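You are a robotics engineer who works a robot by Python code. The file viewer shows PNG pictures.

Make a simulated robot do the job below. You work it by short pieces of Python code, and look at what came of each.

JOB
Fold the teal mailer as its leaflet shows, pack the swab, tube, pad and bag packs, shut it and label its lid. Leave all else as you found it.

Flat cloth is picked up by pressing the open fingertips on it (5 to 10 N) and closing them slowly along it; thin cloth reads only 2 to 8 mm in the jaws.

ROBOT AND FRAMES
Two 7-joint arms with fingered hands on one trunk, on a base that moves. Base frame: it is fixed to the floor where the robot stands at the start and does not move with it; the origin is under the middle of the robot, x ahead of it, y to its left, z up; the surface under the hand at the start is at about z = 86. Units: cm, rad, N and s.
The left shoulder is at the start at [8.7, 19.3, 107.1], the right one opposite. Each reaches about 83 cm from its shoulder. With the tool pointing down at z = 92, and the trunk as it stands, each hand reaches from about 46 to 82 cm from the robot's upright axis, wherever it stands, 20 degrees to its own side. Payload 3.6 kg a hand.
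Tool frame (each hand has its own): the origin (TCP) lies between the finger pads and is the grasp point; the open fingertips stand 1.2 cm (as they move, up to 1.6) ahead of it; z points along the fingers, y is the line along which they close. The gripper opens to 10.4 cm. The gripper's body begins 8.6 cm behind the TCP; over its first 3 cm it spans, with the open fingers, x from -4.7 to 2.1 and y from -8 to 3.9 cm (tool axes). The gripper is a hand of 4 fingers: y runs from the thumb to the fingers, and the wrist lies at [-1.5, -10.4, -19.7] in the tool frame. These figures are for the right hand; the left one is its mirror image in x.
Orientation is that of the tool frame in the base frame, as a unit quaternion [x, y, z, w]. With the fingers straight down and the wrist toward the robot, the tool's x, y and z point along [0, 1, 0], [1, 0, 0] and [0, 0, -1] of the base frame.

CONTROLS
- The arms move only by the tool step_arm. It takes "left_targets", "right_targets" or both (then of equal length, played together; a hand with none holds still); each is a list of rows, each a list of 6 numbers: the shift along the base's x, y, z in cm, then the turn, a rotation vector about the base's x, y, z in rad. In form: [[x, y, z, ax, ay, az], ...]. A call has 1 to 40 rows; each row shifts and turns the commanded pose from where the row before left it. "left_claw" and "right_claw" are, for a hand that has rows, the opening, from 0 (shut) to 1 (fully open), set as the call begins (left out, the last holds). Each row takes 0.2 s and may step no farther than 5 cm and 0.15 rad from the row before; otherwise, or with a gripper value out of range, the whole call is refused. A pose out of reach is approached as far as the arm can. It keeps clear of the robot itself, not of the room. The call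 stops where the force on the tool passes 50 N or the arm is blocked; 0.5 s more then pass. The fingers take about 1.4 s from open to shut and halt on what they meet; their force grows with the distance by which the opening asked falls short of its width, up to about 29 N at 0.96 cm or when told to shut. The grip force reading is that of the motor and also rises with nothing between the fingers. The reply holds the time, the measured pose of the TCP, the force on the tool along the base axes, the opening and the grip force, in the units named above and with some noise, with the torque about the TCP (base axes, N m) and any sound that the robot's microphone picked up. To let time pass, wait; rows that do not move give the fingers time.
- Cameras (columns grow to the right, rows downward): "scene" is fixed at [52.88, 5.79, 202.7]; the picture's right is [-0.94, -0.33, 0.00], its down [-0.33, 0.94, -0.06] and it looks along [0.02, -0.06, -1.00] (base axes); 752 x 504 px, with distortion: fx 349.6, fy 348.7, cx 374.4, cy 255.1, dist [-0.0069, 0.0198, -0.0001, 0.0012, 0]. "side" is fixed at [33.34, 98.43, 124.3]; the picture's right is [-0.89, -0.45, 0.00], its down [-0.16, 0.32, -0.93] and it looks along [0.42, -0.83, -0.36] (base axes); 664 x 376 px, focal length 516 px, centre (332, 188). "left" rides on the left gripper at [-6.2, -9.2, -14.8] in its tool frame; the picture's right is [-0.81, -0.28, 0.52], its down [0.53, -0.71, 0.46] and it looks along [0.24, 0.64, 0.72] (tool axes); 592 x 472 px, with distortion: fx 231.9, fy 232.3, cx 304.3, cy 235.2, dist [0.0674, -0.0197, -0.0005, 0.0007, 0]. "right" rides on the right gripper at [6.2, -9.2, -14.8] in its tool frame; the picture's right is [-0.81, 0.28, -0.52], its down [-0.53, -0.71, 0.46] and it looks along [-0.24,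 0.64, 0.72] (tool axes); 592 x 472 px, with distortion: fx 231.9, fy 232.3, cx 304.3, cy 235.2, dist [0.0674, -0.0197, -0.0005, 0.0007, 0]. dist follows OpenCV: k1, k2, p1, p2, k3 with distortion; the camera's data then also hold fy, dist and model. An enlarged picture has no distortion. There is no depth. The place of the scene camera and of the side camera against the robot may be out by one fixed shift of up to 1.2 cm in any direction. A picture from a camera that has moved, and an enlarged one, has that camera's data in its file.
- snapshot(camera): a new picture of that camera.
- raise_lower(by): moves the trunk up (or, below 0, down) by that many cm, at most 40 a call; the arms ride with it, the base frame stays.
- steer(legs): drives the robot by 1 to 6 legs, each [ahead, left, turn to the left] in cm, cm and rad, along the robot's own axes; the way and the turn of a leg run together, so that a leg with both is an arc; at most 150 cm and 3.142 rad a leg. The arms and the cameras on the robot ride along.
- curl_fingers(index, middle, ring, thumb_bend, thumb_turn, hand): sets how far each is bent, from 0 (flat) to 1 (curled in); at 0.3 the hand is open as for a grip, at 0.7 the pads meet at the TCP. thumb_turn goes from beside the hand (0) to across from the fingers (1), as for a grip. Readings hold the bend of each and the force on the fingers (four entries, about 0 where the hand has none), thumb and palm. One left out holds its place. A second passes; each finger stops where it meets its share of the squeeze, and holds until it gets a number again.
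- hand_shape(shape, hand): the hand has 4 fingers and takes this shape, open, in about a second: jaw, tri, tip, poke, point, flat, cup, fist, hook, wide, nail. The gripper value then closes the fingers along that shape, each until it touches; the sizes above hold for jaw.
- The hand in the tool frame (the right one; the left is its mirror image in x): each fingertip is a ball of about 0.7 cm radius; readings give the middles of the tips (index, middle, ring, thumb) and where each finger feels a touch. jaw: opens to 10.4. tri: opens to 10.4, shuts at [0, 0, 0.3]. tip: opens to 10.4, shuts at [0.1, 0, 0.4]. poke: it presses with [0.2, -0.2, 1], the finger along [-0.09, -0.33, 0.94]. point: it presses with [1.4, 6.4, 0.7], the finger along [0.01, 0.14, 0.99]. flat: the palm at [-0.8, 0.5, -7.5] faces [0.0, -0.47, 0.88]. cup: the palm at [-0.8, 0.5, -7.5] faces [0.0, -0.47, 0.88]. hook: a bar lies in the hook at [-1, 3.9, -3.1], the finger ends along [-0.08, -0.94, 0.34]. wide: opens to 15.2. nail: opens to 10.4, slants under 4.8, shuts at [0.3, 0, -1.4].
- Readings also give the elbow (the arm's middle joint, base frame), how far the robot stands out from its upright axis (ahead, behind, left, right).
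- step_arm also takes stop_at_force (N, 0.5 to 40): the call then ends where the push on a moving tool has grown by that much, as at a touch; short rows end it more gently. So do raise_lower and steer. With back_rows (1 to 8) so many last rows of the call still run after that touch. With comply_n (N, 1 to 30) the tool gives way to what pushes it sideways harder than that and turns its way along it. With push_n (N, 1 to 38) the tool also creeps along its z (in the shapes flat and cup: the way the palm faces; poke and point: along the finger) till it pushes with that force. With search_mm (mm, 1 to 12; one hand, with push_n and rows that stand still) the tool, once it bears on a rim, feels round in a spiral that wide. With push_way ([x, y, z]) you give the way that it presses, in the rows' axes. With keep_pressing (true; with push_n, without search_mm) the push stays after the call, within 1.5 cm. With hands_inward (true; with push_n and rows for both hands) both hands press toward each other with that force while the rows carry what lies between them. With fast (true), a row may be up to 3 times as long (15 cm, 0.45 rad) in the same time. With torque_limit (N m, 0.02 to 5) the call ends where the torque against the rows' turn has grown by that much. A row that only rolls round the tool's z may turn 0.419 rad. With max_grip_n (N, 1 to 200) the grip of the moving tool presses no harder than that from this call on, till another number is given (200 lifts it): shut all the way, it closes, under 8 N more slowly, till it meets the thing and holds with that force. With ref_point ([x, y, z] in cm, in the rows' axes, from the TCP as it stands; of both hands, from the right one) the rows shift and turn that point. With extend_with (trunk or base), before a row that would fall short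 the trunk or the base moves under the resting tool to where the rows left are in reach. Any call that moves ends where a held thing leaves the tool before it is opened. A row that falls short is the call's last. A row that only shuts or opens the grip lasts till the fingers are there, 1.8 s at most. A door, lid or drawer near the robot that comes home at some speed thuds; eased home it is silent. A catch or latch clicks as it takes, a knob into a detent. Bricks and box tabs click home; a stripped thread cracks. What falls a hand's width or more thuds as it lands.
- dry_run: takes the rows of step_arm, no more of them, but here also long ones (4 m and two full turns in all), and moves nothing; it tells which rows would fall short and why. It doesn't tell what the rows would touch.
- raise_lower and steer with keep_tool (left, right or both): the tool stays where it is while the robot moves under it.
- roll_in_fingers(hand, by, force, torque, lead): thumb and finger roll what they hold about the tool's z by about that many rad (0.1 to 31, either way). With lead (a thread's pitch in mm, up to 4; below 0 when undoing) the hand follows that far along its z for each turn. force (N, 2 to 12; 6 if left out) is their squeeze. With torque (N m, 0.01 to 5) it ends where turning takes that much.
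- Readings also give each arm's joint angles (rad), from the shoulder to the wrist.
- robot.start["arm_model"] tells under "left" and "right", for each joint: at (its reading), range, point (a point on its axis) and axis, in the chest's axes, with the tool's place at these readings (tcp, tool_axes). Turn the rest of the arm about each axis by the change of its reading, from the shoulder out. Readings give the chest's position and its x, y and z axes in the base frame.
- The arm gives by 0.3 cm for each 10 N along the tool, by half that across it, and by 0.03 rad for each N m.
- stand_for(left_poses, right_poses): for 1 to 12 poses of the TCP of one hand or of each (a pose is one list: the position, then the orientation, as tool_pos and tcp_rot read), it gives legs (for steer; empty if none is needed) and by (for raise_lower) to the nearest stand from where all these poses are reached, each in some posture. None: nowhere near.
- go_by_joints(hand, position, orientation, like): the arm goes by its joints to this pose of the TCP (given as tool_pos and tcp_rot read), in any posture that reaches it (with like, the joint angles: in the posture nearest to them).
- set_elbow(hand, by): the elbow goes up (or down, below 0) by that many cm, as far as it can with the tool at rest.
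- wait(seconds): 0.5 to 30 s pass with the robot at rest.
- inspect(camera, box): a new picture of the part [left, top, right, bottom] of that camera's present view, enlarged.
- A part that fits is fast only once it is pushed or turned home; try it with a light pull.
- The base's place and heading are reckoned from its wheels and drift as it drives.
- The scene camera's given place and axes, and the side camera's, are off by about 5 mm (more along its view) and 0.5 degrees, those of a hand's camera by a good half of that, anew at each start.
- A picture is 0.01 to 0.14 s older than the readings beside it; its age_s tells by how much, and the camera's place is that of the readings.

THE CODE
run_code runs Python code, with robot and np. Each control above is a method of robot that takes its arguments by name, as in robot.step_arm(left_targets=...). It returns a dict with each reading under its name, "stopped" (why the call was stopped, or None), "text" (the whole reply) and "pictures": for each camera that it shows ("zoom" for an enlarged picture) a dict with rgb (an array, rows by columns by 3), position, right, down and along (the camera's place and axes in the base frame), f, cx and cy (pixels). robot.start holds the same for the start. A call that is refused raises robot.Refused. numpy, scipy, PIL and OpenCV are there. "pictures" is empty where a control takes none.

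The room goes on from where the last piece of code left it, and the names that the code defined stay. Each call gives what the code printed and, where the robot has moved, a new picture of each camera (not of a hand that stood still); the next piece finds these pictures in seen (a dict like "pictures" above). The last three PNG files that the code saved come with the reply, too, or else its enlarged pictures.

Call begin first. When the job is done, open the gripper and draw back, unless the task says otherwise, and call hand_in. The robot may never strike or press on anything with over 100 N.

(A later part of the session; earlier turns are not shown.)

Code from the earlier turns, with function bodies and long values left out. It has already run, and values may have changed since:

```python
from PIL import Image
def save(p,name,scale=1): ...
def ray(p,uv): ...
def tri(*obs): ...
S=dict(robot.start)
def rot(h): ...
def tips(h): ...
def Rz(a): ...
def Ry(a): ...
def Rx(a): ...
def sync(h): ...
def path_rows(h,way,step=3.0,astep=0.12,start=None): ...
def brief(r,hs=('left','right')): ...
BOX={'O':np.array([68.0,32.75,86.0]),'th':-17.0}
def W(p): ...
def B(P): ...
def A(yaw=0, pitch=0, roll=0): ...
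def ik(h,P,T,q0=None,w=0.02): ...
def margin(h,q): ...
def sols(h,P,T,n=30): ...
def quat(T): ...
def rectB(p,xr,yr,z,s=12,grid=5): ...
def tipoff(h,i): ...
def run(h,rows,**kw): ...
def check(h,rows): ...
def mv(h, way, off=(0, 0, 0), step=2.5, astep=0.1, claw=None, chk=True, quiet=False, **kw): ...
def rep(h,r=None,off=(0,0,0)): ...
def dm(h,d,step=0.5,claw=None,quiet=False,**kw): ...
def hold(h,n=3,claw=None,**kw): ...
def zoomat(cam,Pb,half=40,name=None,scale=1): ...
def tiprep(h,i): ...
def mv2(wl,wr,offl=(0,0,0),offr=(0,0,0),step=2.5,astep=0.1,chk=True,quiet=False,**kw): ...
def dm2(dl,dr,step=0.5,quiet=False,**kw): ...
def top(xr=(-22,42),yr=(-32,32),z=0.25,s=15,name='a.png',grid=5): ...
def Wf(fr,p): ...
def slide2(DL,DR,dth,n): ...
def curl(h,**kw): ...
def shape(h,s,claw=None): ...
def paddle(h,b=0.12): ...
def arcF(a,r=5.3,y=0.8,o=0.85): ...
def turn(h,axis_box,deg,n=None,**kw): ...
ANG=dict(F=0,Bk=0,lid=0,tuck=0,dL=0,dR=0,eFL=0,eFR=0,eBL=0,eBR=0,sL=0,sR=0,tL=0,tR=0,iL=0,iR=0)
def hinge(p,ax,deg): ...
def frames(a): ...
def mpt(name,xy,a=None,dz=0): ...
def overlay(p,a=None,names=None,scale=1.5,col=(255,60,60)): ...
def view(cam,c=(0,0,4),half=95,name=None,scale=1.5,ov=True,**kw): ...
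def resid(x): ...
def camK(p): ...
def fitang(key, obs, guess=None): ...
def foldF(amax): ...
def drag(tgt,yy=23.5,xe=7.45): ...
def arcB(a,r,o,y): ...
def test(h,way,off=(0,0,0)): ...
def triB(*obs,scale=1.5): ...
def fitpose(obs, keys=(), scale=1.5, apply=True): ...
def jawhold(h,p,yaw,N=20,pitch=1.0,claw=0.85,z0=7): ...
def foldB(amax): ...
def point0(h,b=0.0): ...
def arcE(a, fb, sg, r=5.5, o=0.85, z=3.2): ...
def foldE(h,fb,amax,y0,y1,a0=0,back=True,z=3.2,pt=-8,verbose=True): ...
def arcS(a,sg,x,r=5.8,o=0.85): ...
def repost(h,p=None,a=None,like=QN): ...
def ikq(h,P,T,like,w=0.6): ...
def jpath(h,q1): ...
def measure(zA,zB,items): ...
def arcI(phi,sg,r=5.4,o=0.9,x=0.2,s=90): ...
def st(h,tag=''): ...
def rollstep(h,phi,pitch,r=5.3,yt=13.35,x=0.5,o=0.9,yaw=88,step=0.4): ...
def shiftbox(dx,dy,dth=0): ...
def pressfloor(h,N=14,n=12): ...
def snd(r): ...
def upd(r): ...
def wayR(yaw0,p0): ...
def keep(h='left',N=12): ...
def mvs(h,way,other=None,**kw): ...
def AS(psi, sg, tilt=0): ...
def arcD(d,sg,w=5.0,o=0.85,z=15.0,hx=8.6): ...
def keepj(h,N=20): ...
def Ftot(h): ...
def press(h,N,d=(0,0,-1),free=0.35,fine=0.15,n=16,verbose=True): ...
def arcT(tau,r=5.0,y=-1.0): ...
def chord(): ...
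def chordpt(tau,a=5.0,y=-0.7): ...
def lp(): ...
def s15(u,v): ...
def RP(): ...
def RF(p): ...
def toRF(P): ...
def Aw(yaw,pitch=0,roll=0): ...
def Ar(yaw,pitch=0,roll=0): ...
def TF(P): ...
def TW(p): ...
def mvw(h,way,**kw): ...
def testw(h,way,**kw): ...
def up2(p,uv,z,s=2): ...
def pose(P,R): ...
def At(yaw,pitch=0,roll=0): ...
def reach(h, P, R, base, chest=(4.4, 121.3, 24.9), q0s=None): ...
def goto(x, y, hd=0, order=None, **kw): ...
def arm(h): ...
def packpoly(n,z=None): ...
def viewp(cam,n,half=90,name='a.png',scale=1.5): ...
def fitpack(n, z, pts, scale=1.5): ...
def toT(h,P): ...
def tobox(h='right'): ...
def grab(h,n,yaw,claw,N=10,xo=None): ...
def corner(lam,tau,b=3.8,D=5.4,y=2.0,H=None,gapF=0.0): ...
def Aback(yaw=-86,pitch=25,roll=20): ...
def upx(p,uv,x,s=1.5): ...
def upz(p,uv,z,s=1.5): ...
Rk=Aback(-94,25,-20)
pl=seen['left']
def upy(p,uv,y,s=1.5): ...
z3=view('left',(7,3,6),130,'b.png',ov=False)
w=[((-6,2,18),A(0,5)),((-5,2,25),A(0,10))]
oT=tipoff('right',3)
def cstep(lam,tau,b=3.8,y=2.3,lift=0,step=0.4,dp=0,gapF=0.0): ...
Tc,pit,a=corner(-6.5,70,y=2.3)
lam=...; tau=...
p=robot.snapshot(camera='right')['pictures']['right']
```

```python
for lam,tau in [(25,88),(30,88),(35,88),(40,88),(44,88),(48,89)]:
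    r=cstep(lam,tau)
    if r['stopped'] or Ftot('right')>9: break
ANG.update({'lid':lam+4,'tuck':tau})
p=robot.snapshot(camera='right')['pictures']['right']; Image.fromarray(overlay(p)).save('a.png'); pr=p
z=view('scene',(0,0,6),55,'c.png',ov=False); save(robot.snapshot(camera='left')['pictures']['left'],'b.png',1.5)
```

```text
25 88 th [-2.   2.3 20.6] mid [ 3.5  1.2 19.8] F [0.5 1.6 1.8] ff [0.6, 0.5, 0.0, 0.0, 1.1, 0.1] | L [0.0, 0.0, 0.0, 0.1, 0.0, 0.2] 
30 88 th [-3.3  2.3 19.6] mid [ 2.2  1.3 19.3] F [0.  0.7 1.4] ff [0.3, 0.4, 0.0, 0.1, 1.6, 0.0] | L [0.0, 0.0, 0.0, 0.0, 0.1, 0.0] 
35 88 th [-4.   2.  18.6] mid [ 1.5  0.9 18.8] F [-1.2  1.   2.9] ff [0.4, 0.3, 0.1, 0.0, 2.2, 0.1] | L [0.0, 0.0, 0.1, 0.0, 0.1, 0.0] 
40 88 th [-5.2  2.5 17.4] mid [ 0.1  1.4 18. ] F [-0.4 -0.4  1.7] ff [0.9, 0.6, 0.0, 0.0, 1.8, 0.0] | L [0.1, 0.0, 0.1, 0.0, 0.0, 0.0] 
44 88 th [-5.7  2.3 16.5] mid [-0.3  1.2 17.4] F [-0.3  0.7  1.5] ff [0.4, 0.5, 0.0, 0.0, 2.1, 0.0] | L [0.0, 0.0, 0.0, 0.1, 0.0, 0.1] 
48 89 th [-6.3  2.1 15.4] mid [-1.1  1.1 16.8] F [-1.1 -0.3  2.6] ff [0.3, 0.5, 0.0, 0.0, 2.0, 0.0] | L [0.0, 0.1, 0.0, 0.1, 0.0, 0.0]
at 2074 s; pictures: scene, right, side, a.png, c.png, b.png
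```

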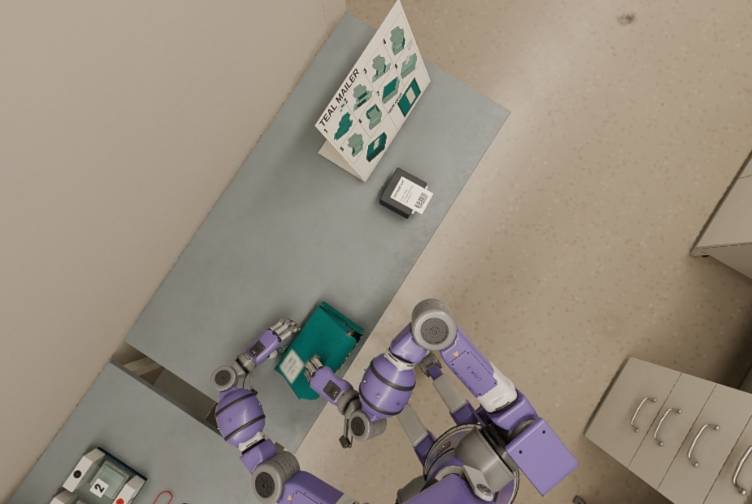

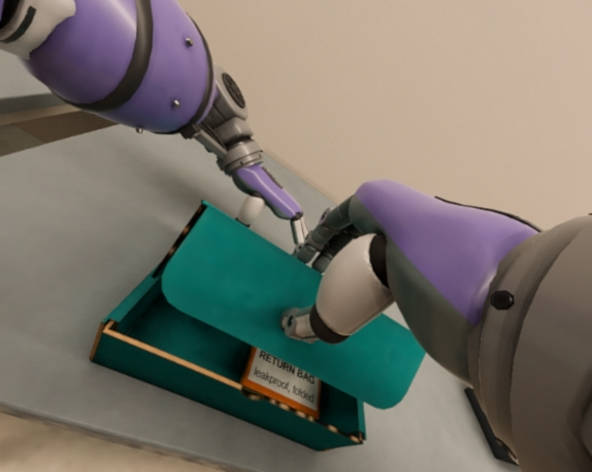

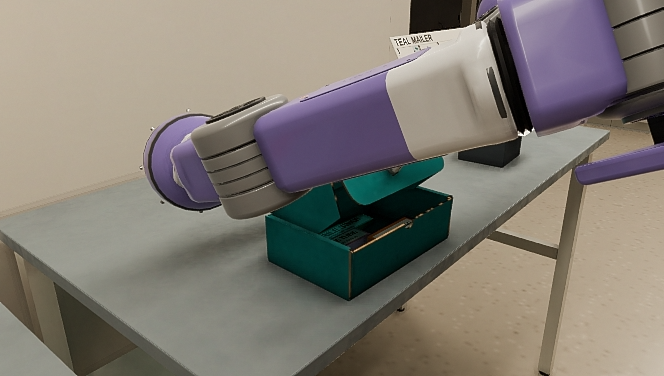

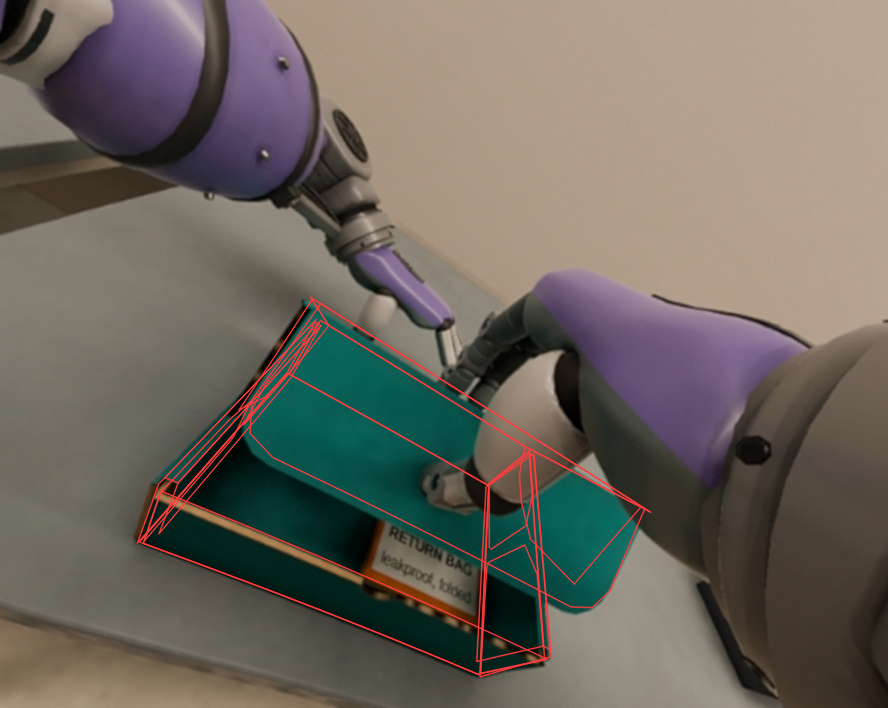

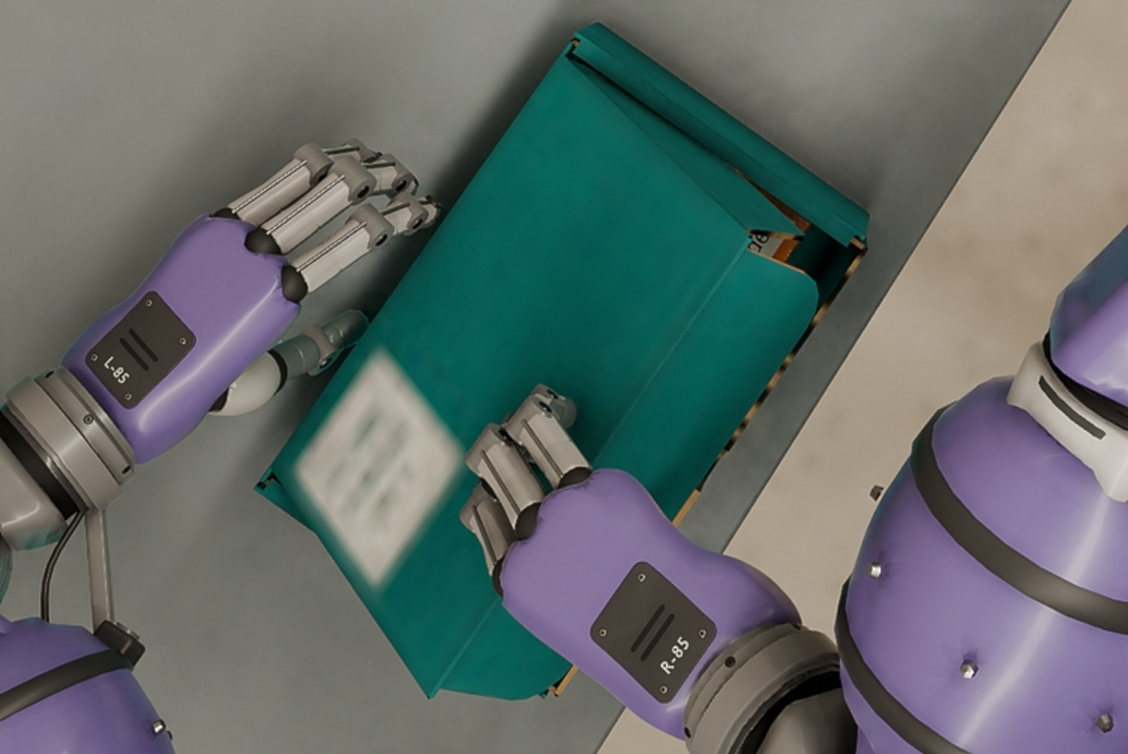

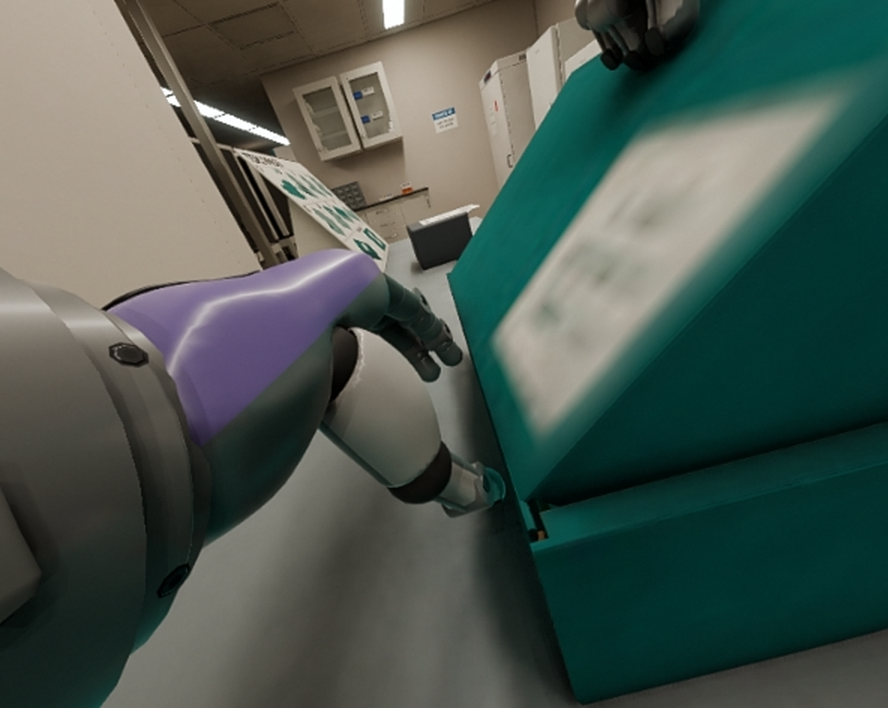

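```python
HH=np.array([8.1,0,7.31])
for lam,tau in [(52,95),(56,101),(60,106)]:
    r=cstep(lam,tau)
    if r['stopped'] or Ftot('right')>9: break
ANG.update({'Bk':88.5,'lid':lam+1.5,'tuck':tau})
z4=view('right',(-7,3,9),170,'a.png')
z=view('scene',(0,0,6),55,'c.png',ov=False); z2=view('side',(-6,3,8),50,'b.png',ov=False)
```

```text
52 95 th [-6.9  2.2 14. ] mid [-1.8  1.1 15.9] F [-0.5 -0.4  1.6] ff [0.4, 0.6, 0.0, 0.1, 1.9, 0.0] | L [0.0, 0.1, 0.0, 0.0, 0.0, 0.0] 
56 101 th [-6.9  2.2 12.8] mid [-1.9  1.  15.2] F [-0.6  0.9  1.2] ff [0.5, 0.4, 0.1, 0.1, 2.7, 0.0] | L [0.0, 0.1, 0.0, 0.0, 0.8, 0.1] 
60 106 th [-7.   2.2 11.4] mid [-2.2  1.2 14.1] F [-2.2 -1.   1.7] ff [0.9, 0.5, 0.0, 0.0, 3.1, 0.0] | L [0.5, 0.1, 0.0, 0.1, 2.0, 0.1]
at 2080 s; pictures: scene, right, side, a.png, c.png, b.png
```

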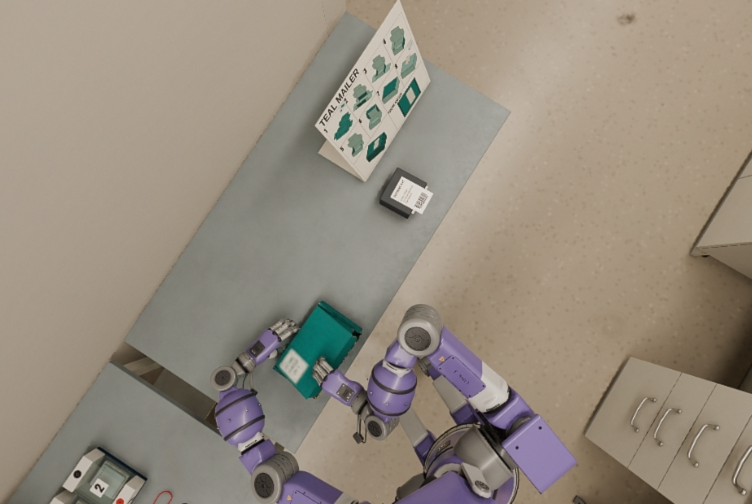

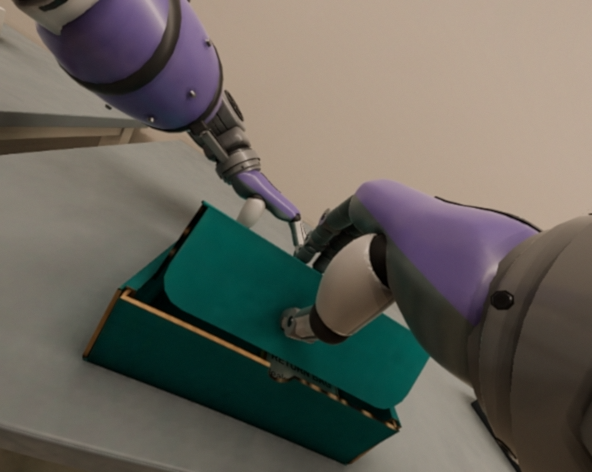

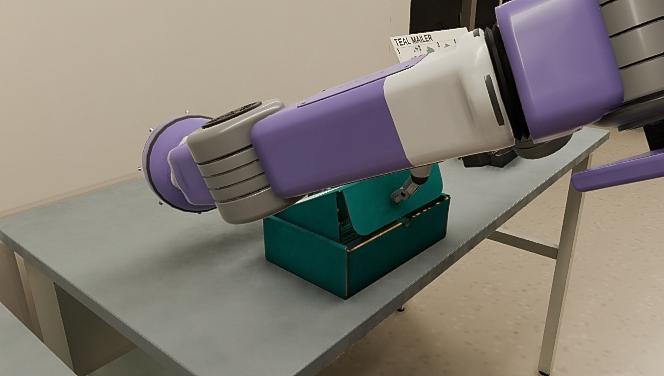

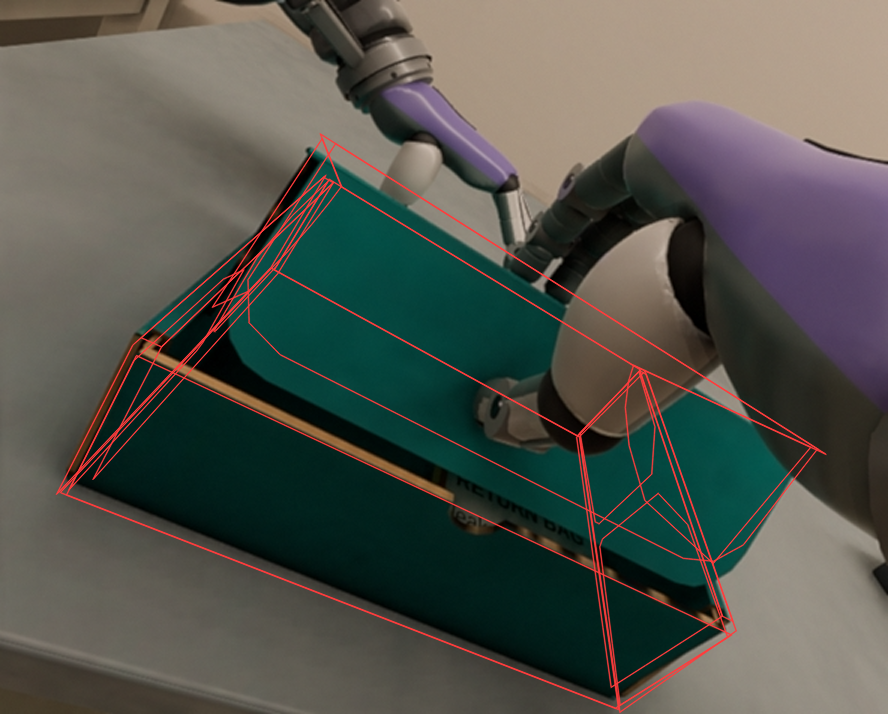

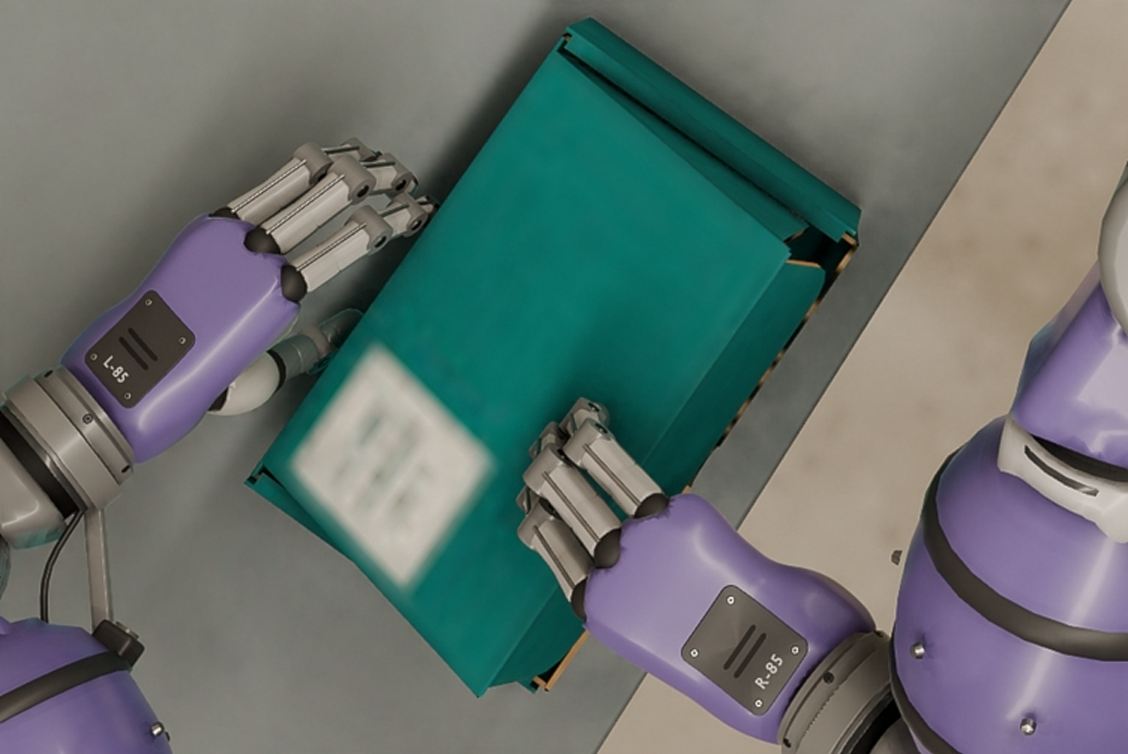

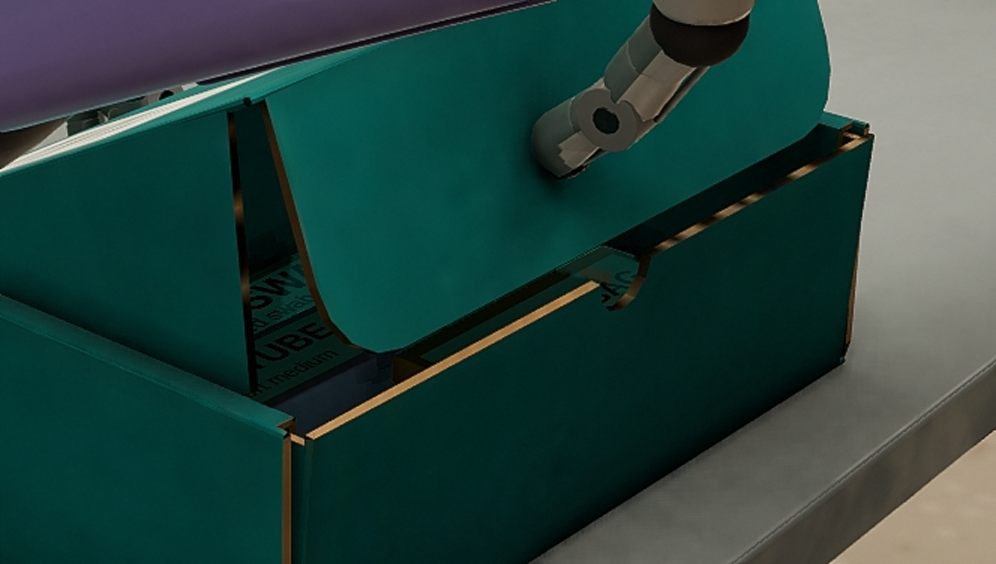

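```python
fitpose([(z4,'F',(-15.12,12),(141,350)),(z4,'F',(-7.87,12),(68,481)),(z4,'F',(-7.87,-12),(614,696)),(z4,'F',(-15.12,-12),(727,622)),(z4,'lid',(30.52,11.2),(308,149)),(z4,'tuck',(37.17,8.7),(262,383)),(z4,'tuck',(37.17,-8.7),(700,585))],keys=('F','lid','tuck'))
print('tip',mpt('tuck',(37.17,0)).round(2),'wall top',mpt('F',(-15.12,0)).round(2),'thumb',B(tips('right')[3]).round(2))
def t2(a,ua,b,ub):
    X,e=tri((a,((ua[0]+.5)/1.5-.5,(ua[1]+.5)/1.5-.5)),(b,((ub[0]+.5)/1.5-.5,(ub[1]+.5)/1.5-.5))); return B(X).round(2),e
print('tuck tip L',t2(z,(548,672),z2,(378,352)),'wall corner L',t2(z,(546,689),z2,(306,438)),'wall corner R',t2(z,(856,247),z2,(872,137)),'lid corner L',t2(z,(478,695),z2,(248,101)))
```

```text
shift [0.39 0.1  0.52] {'F': np.float64(87.6), 'lid': np.float64(63.4), 'tuck': np.float64(90.5)} res [-0. -0.  4.  6. -1. -2. -1. -0.  4. -5. -2. -1. -6.  4.]
in table frame [ 4.88 -0.37  0.  ] -1.36
tip [-8.65  0.    8.7 ] wall top [-8.18  0.    7.36] thumb [-7.42  2.17 11.44]
tuck tip L (array([-7.13,  9.61,  9.02]), [0.56, 0.56]) wall corner L (array([-7.1 , 11.21,  7.37]), [0.0, 0.0]) wall corner R (array([ -7.67, -12.67,   7.36]), [0.02, 0.02]) lid corner L (array([-4.55, 10.32, 14.5 ]), [0.06, 0.06])
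at 2080 s; pictures: none, as the robot has not moved
```

```python
print('lid corner',upy(z2,(248,101),10.32))
print('tuck edge outer face',upy(z2,(267,101),9.8),upy(z2,(325,305),9.8),upy(z2,(345,340),9.1),upy(z2,(378,353),7.8))
print('wall top inner / outer',upz(z2,(305,435),7.36),upz(z2,(309,440),7.36),upz(z2,(596,281),7.36),upz(z2,(600,286),7.36))
z2=view('side',(-7,8,8),22,'b.png',ov=False)
```

```text
lid corner [-4.63 10.32 14.5 ]
tuck edge outer face [-4.74  9.8  14.37] [-6.46  9.8   9.92] [-6.48  9.1   8.8 ] [-6.42  7.8   7.96]
wall top inner / outer [-6.99 11.11  7.36] [-7.2  11.23  7.36] [-7.27  0.17  7.36] [-7.51  0.35  7.36]
at 2080 s; pictures: b.png
```

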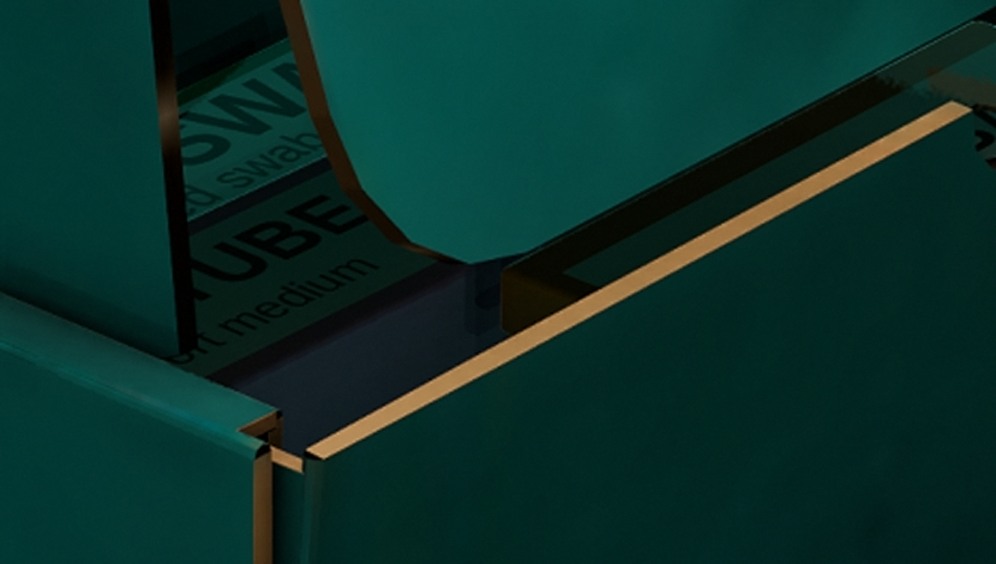

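```python
r=dm('right',(0.6,0,0.05),step=0.2); hold('right',2); print(S['left_finger forces'],B(tips('right')).round(1))
z2=view('side',(-6,3,8),50,'b.png',ov=False); z=view('scene',(0,0,6),55,'c.png',ov=False)
```

```text
right pt [-4.47  2.14 13.  ] F [-4.   0.3  1.9] ff [0.3, 0.2, 0.0, 0.0, 3.9, 0.0] w 4.07 
[0.9, 0.0, 0.0, 0.1, 1.3, 0.0] [[-1.9  2.8 14. ]
 [-2.   1.  14. ]
 [-2.  -0.5 14.3]
 [-6.7  2.2 11.3]]
at 2082 s; pictures: scene, right, left, side, b.png, c.png
```

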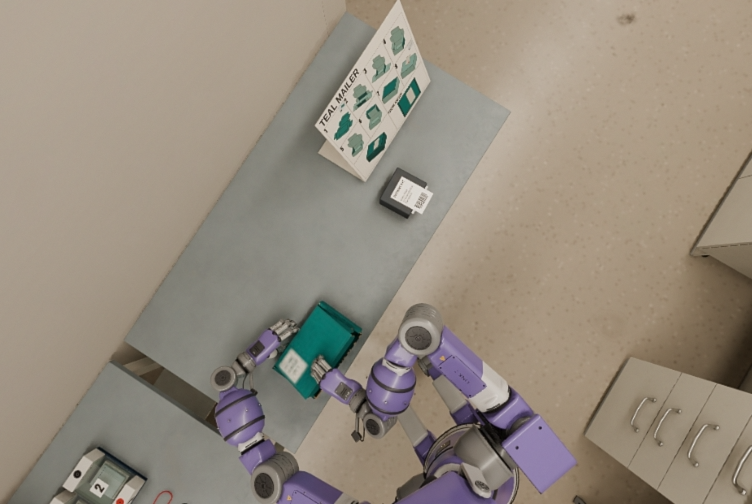

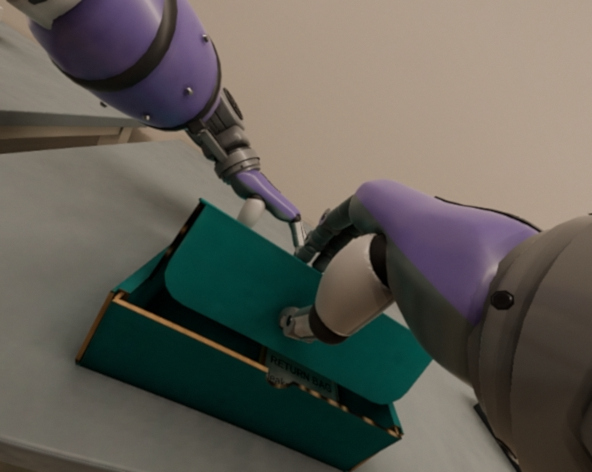

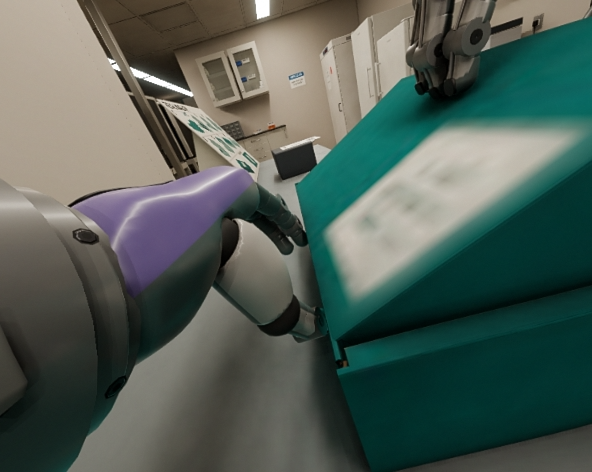

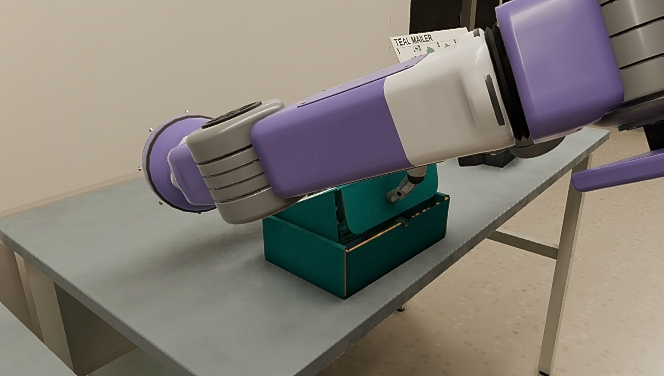

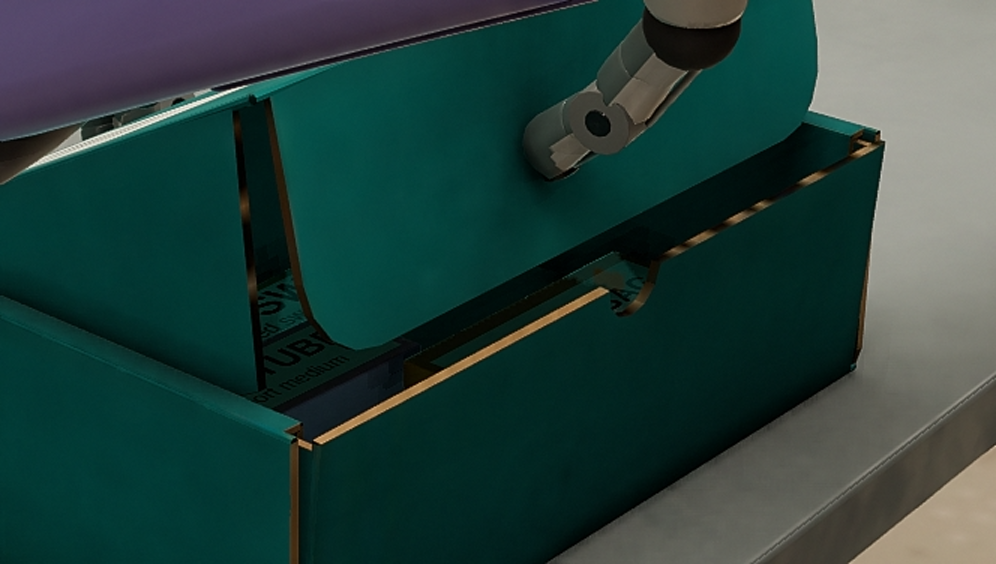

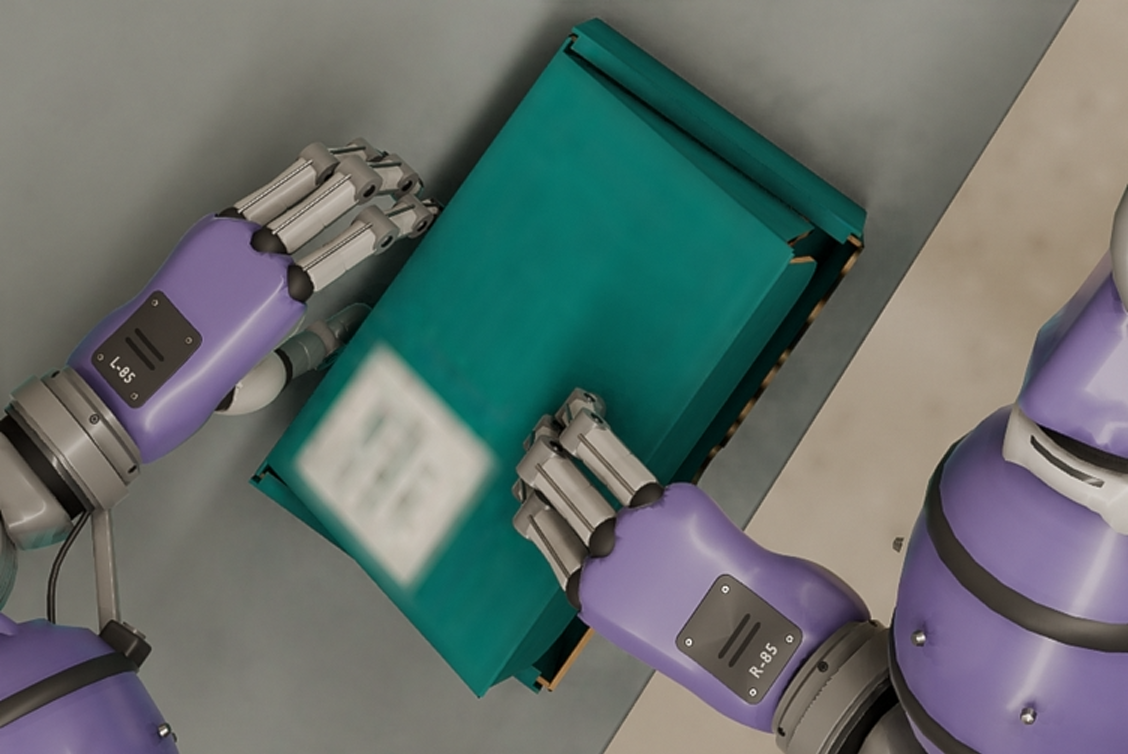

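```python
HH=np.array([8.0,0,7.31])
def about(deg,dr=0.0):
    T=B(tips('right')[3]); d=T-HH; r0=np.hypot(d[0],d[2])+dr; a=np.arctan2(d[2],-d[0])-np.radians(deg)
    Rb=Rz(BOX['th']).T@rot('right'); pit=np.degrees(np.arctan2(Rb[0,2],-Rb[2,2]))
    r=mv('right',[((HH[0]-r0*np.cos(a),T[1],HH[2]+r0*np.sin(a)),A(0,pit+deg*0.7))],off=tipoff('right',3),step=0.25,astep=0.03,quiet=True); hold('right',2)
    T=B(tips('right')); print('th',T[3].round(1),'mid',T[1].round(1),'F',(np.array(S['right_wrist_force'])@Rz(BOX['th'])).round(1),'ff',S['right_finger forces'],'| L',S['left_finger forces'],r['stopped'] or ''); return r
for i in range(3):
    r=about(3.1,0.03)
    if r['stopped'] or Ftot('right')>8: break
z2=view('side',(-6,3,8),50,'b.png',ov=False); z=view('scene',(0,0,6),55,'c.png',ov=False)
```

```text
th [-6.9  2.2 10.3] mid [-2.1  1.1 13.1] F [-1.   1.   1.1] ff [0.7, 0.4, 0.0, 0.1, 2.8, 0.1] | L [1.0, 0.0, 0.0, 0.1, 1.2, 0.0] 
th [-7.2  2.   9.7] mid [-2.5  1.1 12.7] F [-2.  -0.1  2.2] ff [1.1, 0.5, 0.0, 0.1, 2.5, 0.1] | L [1.8, 0.1, 0.0, 0.1, 1.0, 0.0] 
th [-7.2  2.1  8.8] mid [-2.7  1.1 12. ] F [-2.2  0.2  1.4] ff [1.5, 0.5, 0.0, 0.0, 2.8, 0.0] | L [1.7, 0.1, 0.0, 0.0, 1.0, 0.0]
at 2088 s; pictures: scene, right, side, b.png, c.png
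```

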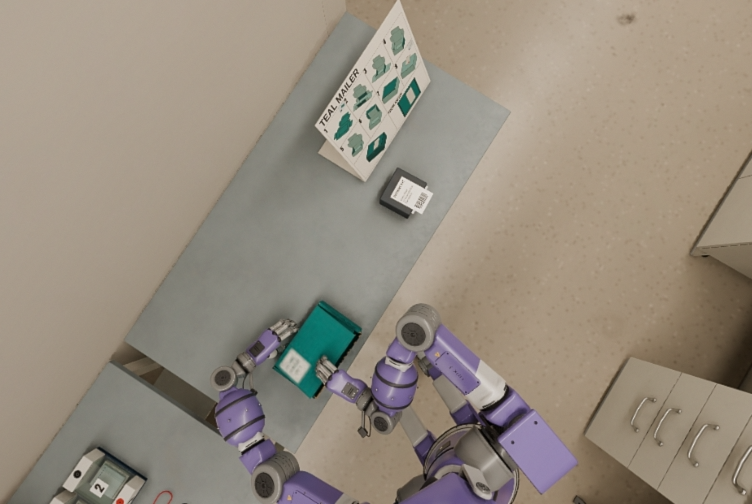

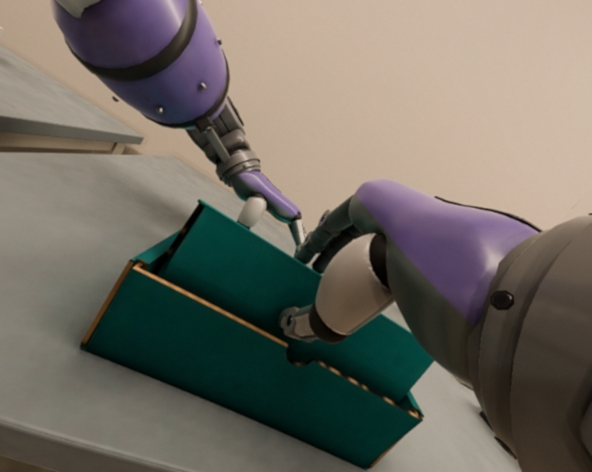

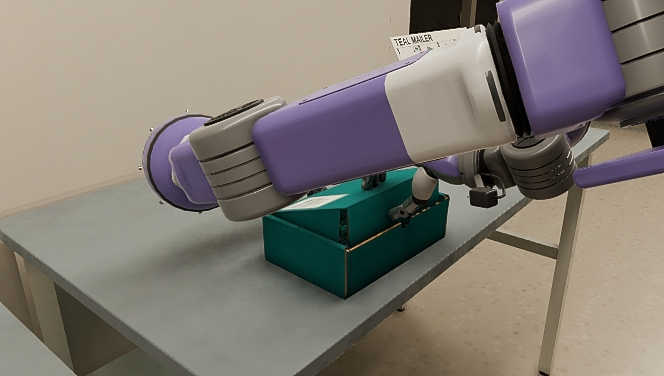

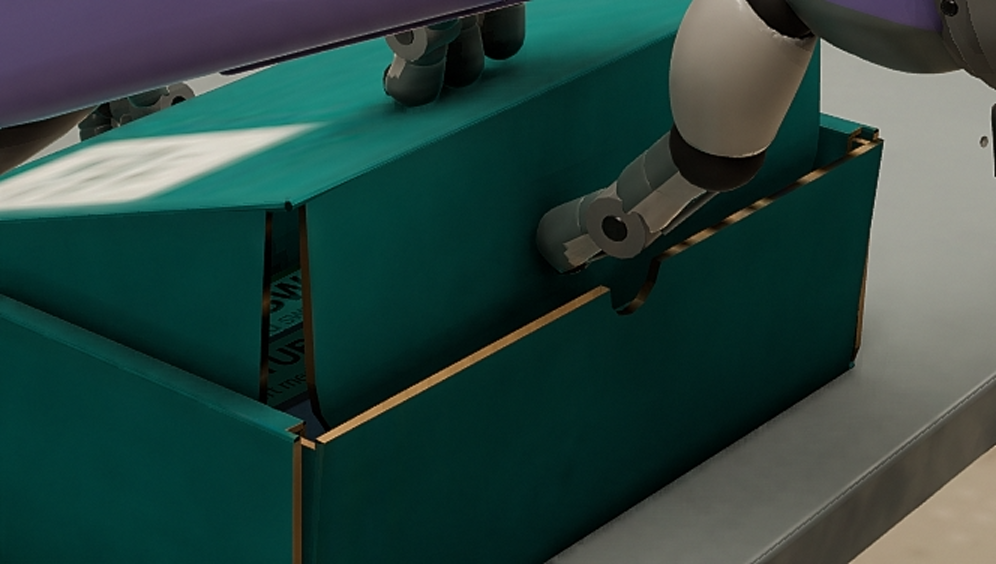

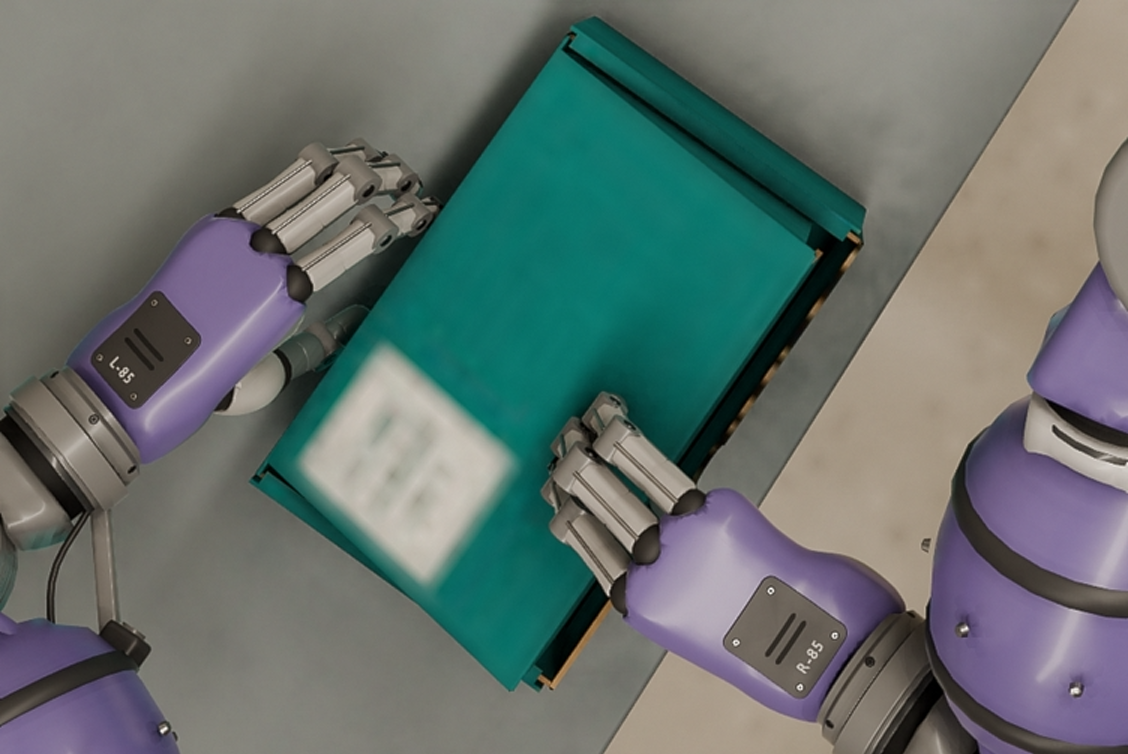

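```python
oM=tipoff('right',1); M=B(tips('right')[1]); print(M)
def pp(): 
    T=B(tips('right')); print('th',T[3].round(1),'mid',T[1].round(1),'F',(np.array(S['right_wrist_force'])@Rz(BOX['th'])).round(1),'ff',S['right_finger forces'],'| L',S['left_finger forces'])
mv('right',[((M[0]-0.5,M[1],M[2]),A(0,30))],off=oM,step=0.2,astep=0.025,quiet=True); hold('right',2); pp()
mv('right',[((M[0]-1.3,M[1],M[2]+0.05),A(0,22))],off=oM,step=0.25,astep=0.03,quiet=True); hold('right',2); pp()
mv('right',[((-5.3,0.5,M[2]+0.1),A(0,16))],off=oM,step=0.3,astep=0.03,quiet=True); hold('right',2); pp()
z2=view('side',(-6,3,8),50,'a.png',ov=False)
for i in range(16):
    zz=B(tips('right')[1])[2]
    r=dm('right',(-0.02,0,-0.45 if zz>9.2 else -0.2),step=0.25,quiet=True); hold('right',1); pp()
    if r['stopped'] or sum(S['right_finger forces'])>6 or zz<7.9: break
z2=view('side',(-3,3,8),50,'b.png',ov=False); z=view('scene',(0,0,6),55,'c.png',ov=False)
```

```text
[-2.67900679  1.0934327  12.00795825]
th [-7.9  2.1  9.5] mid [-3.2  1.  12.1] F [0.6 0.2 1.1] ff [0.7, 1.1, 0.0, 0.1, 0.0, 0.0] | L [0.0, 0.0, 0.0, 0.0, 0.4, 0.0]
th [-9.1  2.4 10.1] mid [-4.1  1.3 12. ] F [1.  1.5 2.2] ff [0.0, 2.3, 0.0, 0.0, 0.1, 0.0] | L [0.0, 0.0, 0.1, 0.0, 0.0, 0.0]
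th [-10.4   1.3  10.7] mid [-5.3  0.3 12.1] F [ 0.1 -0.1  0.8] ff [0.1, 1.3, 0.1, 0.0, 0.0, 0.1] | L [0.1, 0.0, 0.1, 0.0, 0.0, 0.0]
th [-10.4   1.3  10.2] mid [-5.2  0.3 11.6] F [ 0.7 -0.6  1.6] ff [0.1, 1.9, 0.0, 0.0, 0.0, 0.0] | L [0.1, 0.0, 0.0, 0.1, 0.0, 0.1]
th [-10.4   1.4   9.8] mid [-5.2  0.2 11.3] F [-0.2  0.1 -0.1] ff [0.0, 0.0, 0.0, 0.0, 0.1, 0.1] | L [0.0, 0.0, 0.1, 0.0, 0.0, 0.1]
th [-10.4   1.4   9.5] mid [-5.2  0.3 10.9] F [-0.3  0.   2.3] ff [0.1, 1.7, 0.0, 0.0, 0.1, 0.1] | L [0.0, 0.0, 0.1, 0.1, 0.0, 0.0]
th [-10.5   1.2   8.9] mid [-5.2  0.1 10.2] F [0.5 0.9 2. ] ff [0.0, 1.1, 0.0, 0.0, 0.1, 0.0] | L [0.0, 0.1, 0.0, 0.0, 0.0, 0.0]
th [-10.6   1.4   8.4] mid [-5.3  0.2  9.8] F [-0.2  0.5  1.7] ff [0.1, 1.5, 0.0, 0.0, 0.0, 0.0] | L [0.1, 0.0, 0.1, 0.0, 0.0, 0.0]
th [-10.7   1.4   8.1] mid [-5.5  0.3  9.5] F [-0.1  0.3  1.3] ff [0.0, 1.2, 0.1, 0.0, 0.0, 0.0] | L [0.1, 0.1, 0.0, 0.1, 0.0, 0.0]
th [-10.6   1.3   7.5] mid [-5.4  0.2  8.9] F [-0.3 -0.3  0.6] ff [0.0, 1.0, 0.0, 0.0, 0.0, 0.0] | L [0.1, 0.0, 0.0, 0.0, 0.0, 0.0]
th [-10.5   1.4   7.5] mid [-5.3  0.3  8.9] F [ 0.1 -0.2  1.6] ff [0.1, 1.2, 0.0, 0.1, 0.0, 0.0] | L [0.0, 0.0, 0.1, 0.0, 0.0, 0.1]
th [-10.5   1.2   7.2] mid [-5.3  0.1  8.6] F [0.3 0.6 0.1] ff [0.0, 0.1, 0.1, 0.0, 0.0, 0.1] | L [0.0, 0.1, 0.0, 0.0, 0.0, 0.1]
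th [-10.7   1.3   7. ] mid [-5.6  0.2  8.5] F [-0.5 -0.1  1.3] ff [0.0, 1.3, 0.0, 0.0, 0.0, 0.1] | L [0.1, 0.0, 0.0, 0.0, 0.1, 0.0]
th [-10.7   1.4   6.8] mid [-5.5  0.3  8.2] F [-0.1 -0.  -1.2] ff [0.1, 0.0, 0.0, 0.1, 0.1, 0.0] | L [0.0, 0.0, 0.0, 0.0, 0.0, 0.1]
th [-10.6   1.4   6.6] mid [-5.5  0.3  8. ] F [-0.8 -0.5  2.8] ff [0.1, 2.2, 0.0, 0.0, 0.0, 0.0] | L [0.0, 0.0, 0.1, 0.0, 0.0, 0.0]
th [-10.5   1.5   6.7] mid [-5.4  0.3  8. ] F [-0.2  0.6  3.4] ff [0.0, 3.9, 0.0, 0.0, 0.1, 0.1] | L [0.0, 0.0, 0.1, 0.0, 0.0, 0.0]
th [-10.6   1.4   6.4] mid [-5.4  0.2  7.9] F [-1.5 -1.8  9. ] ff [0.1, 9.5, 0.0, 0.0, 0.1, 0.1] | L [0.0, 0.1, 0.1, 0.0, 0.0, 0.0]
at 2109 s; pictures: scene, right, side, a.png, b.png, c.png
```

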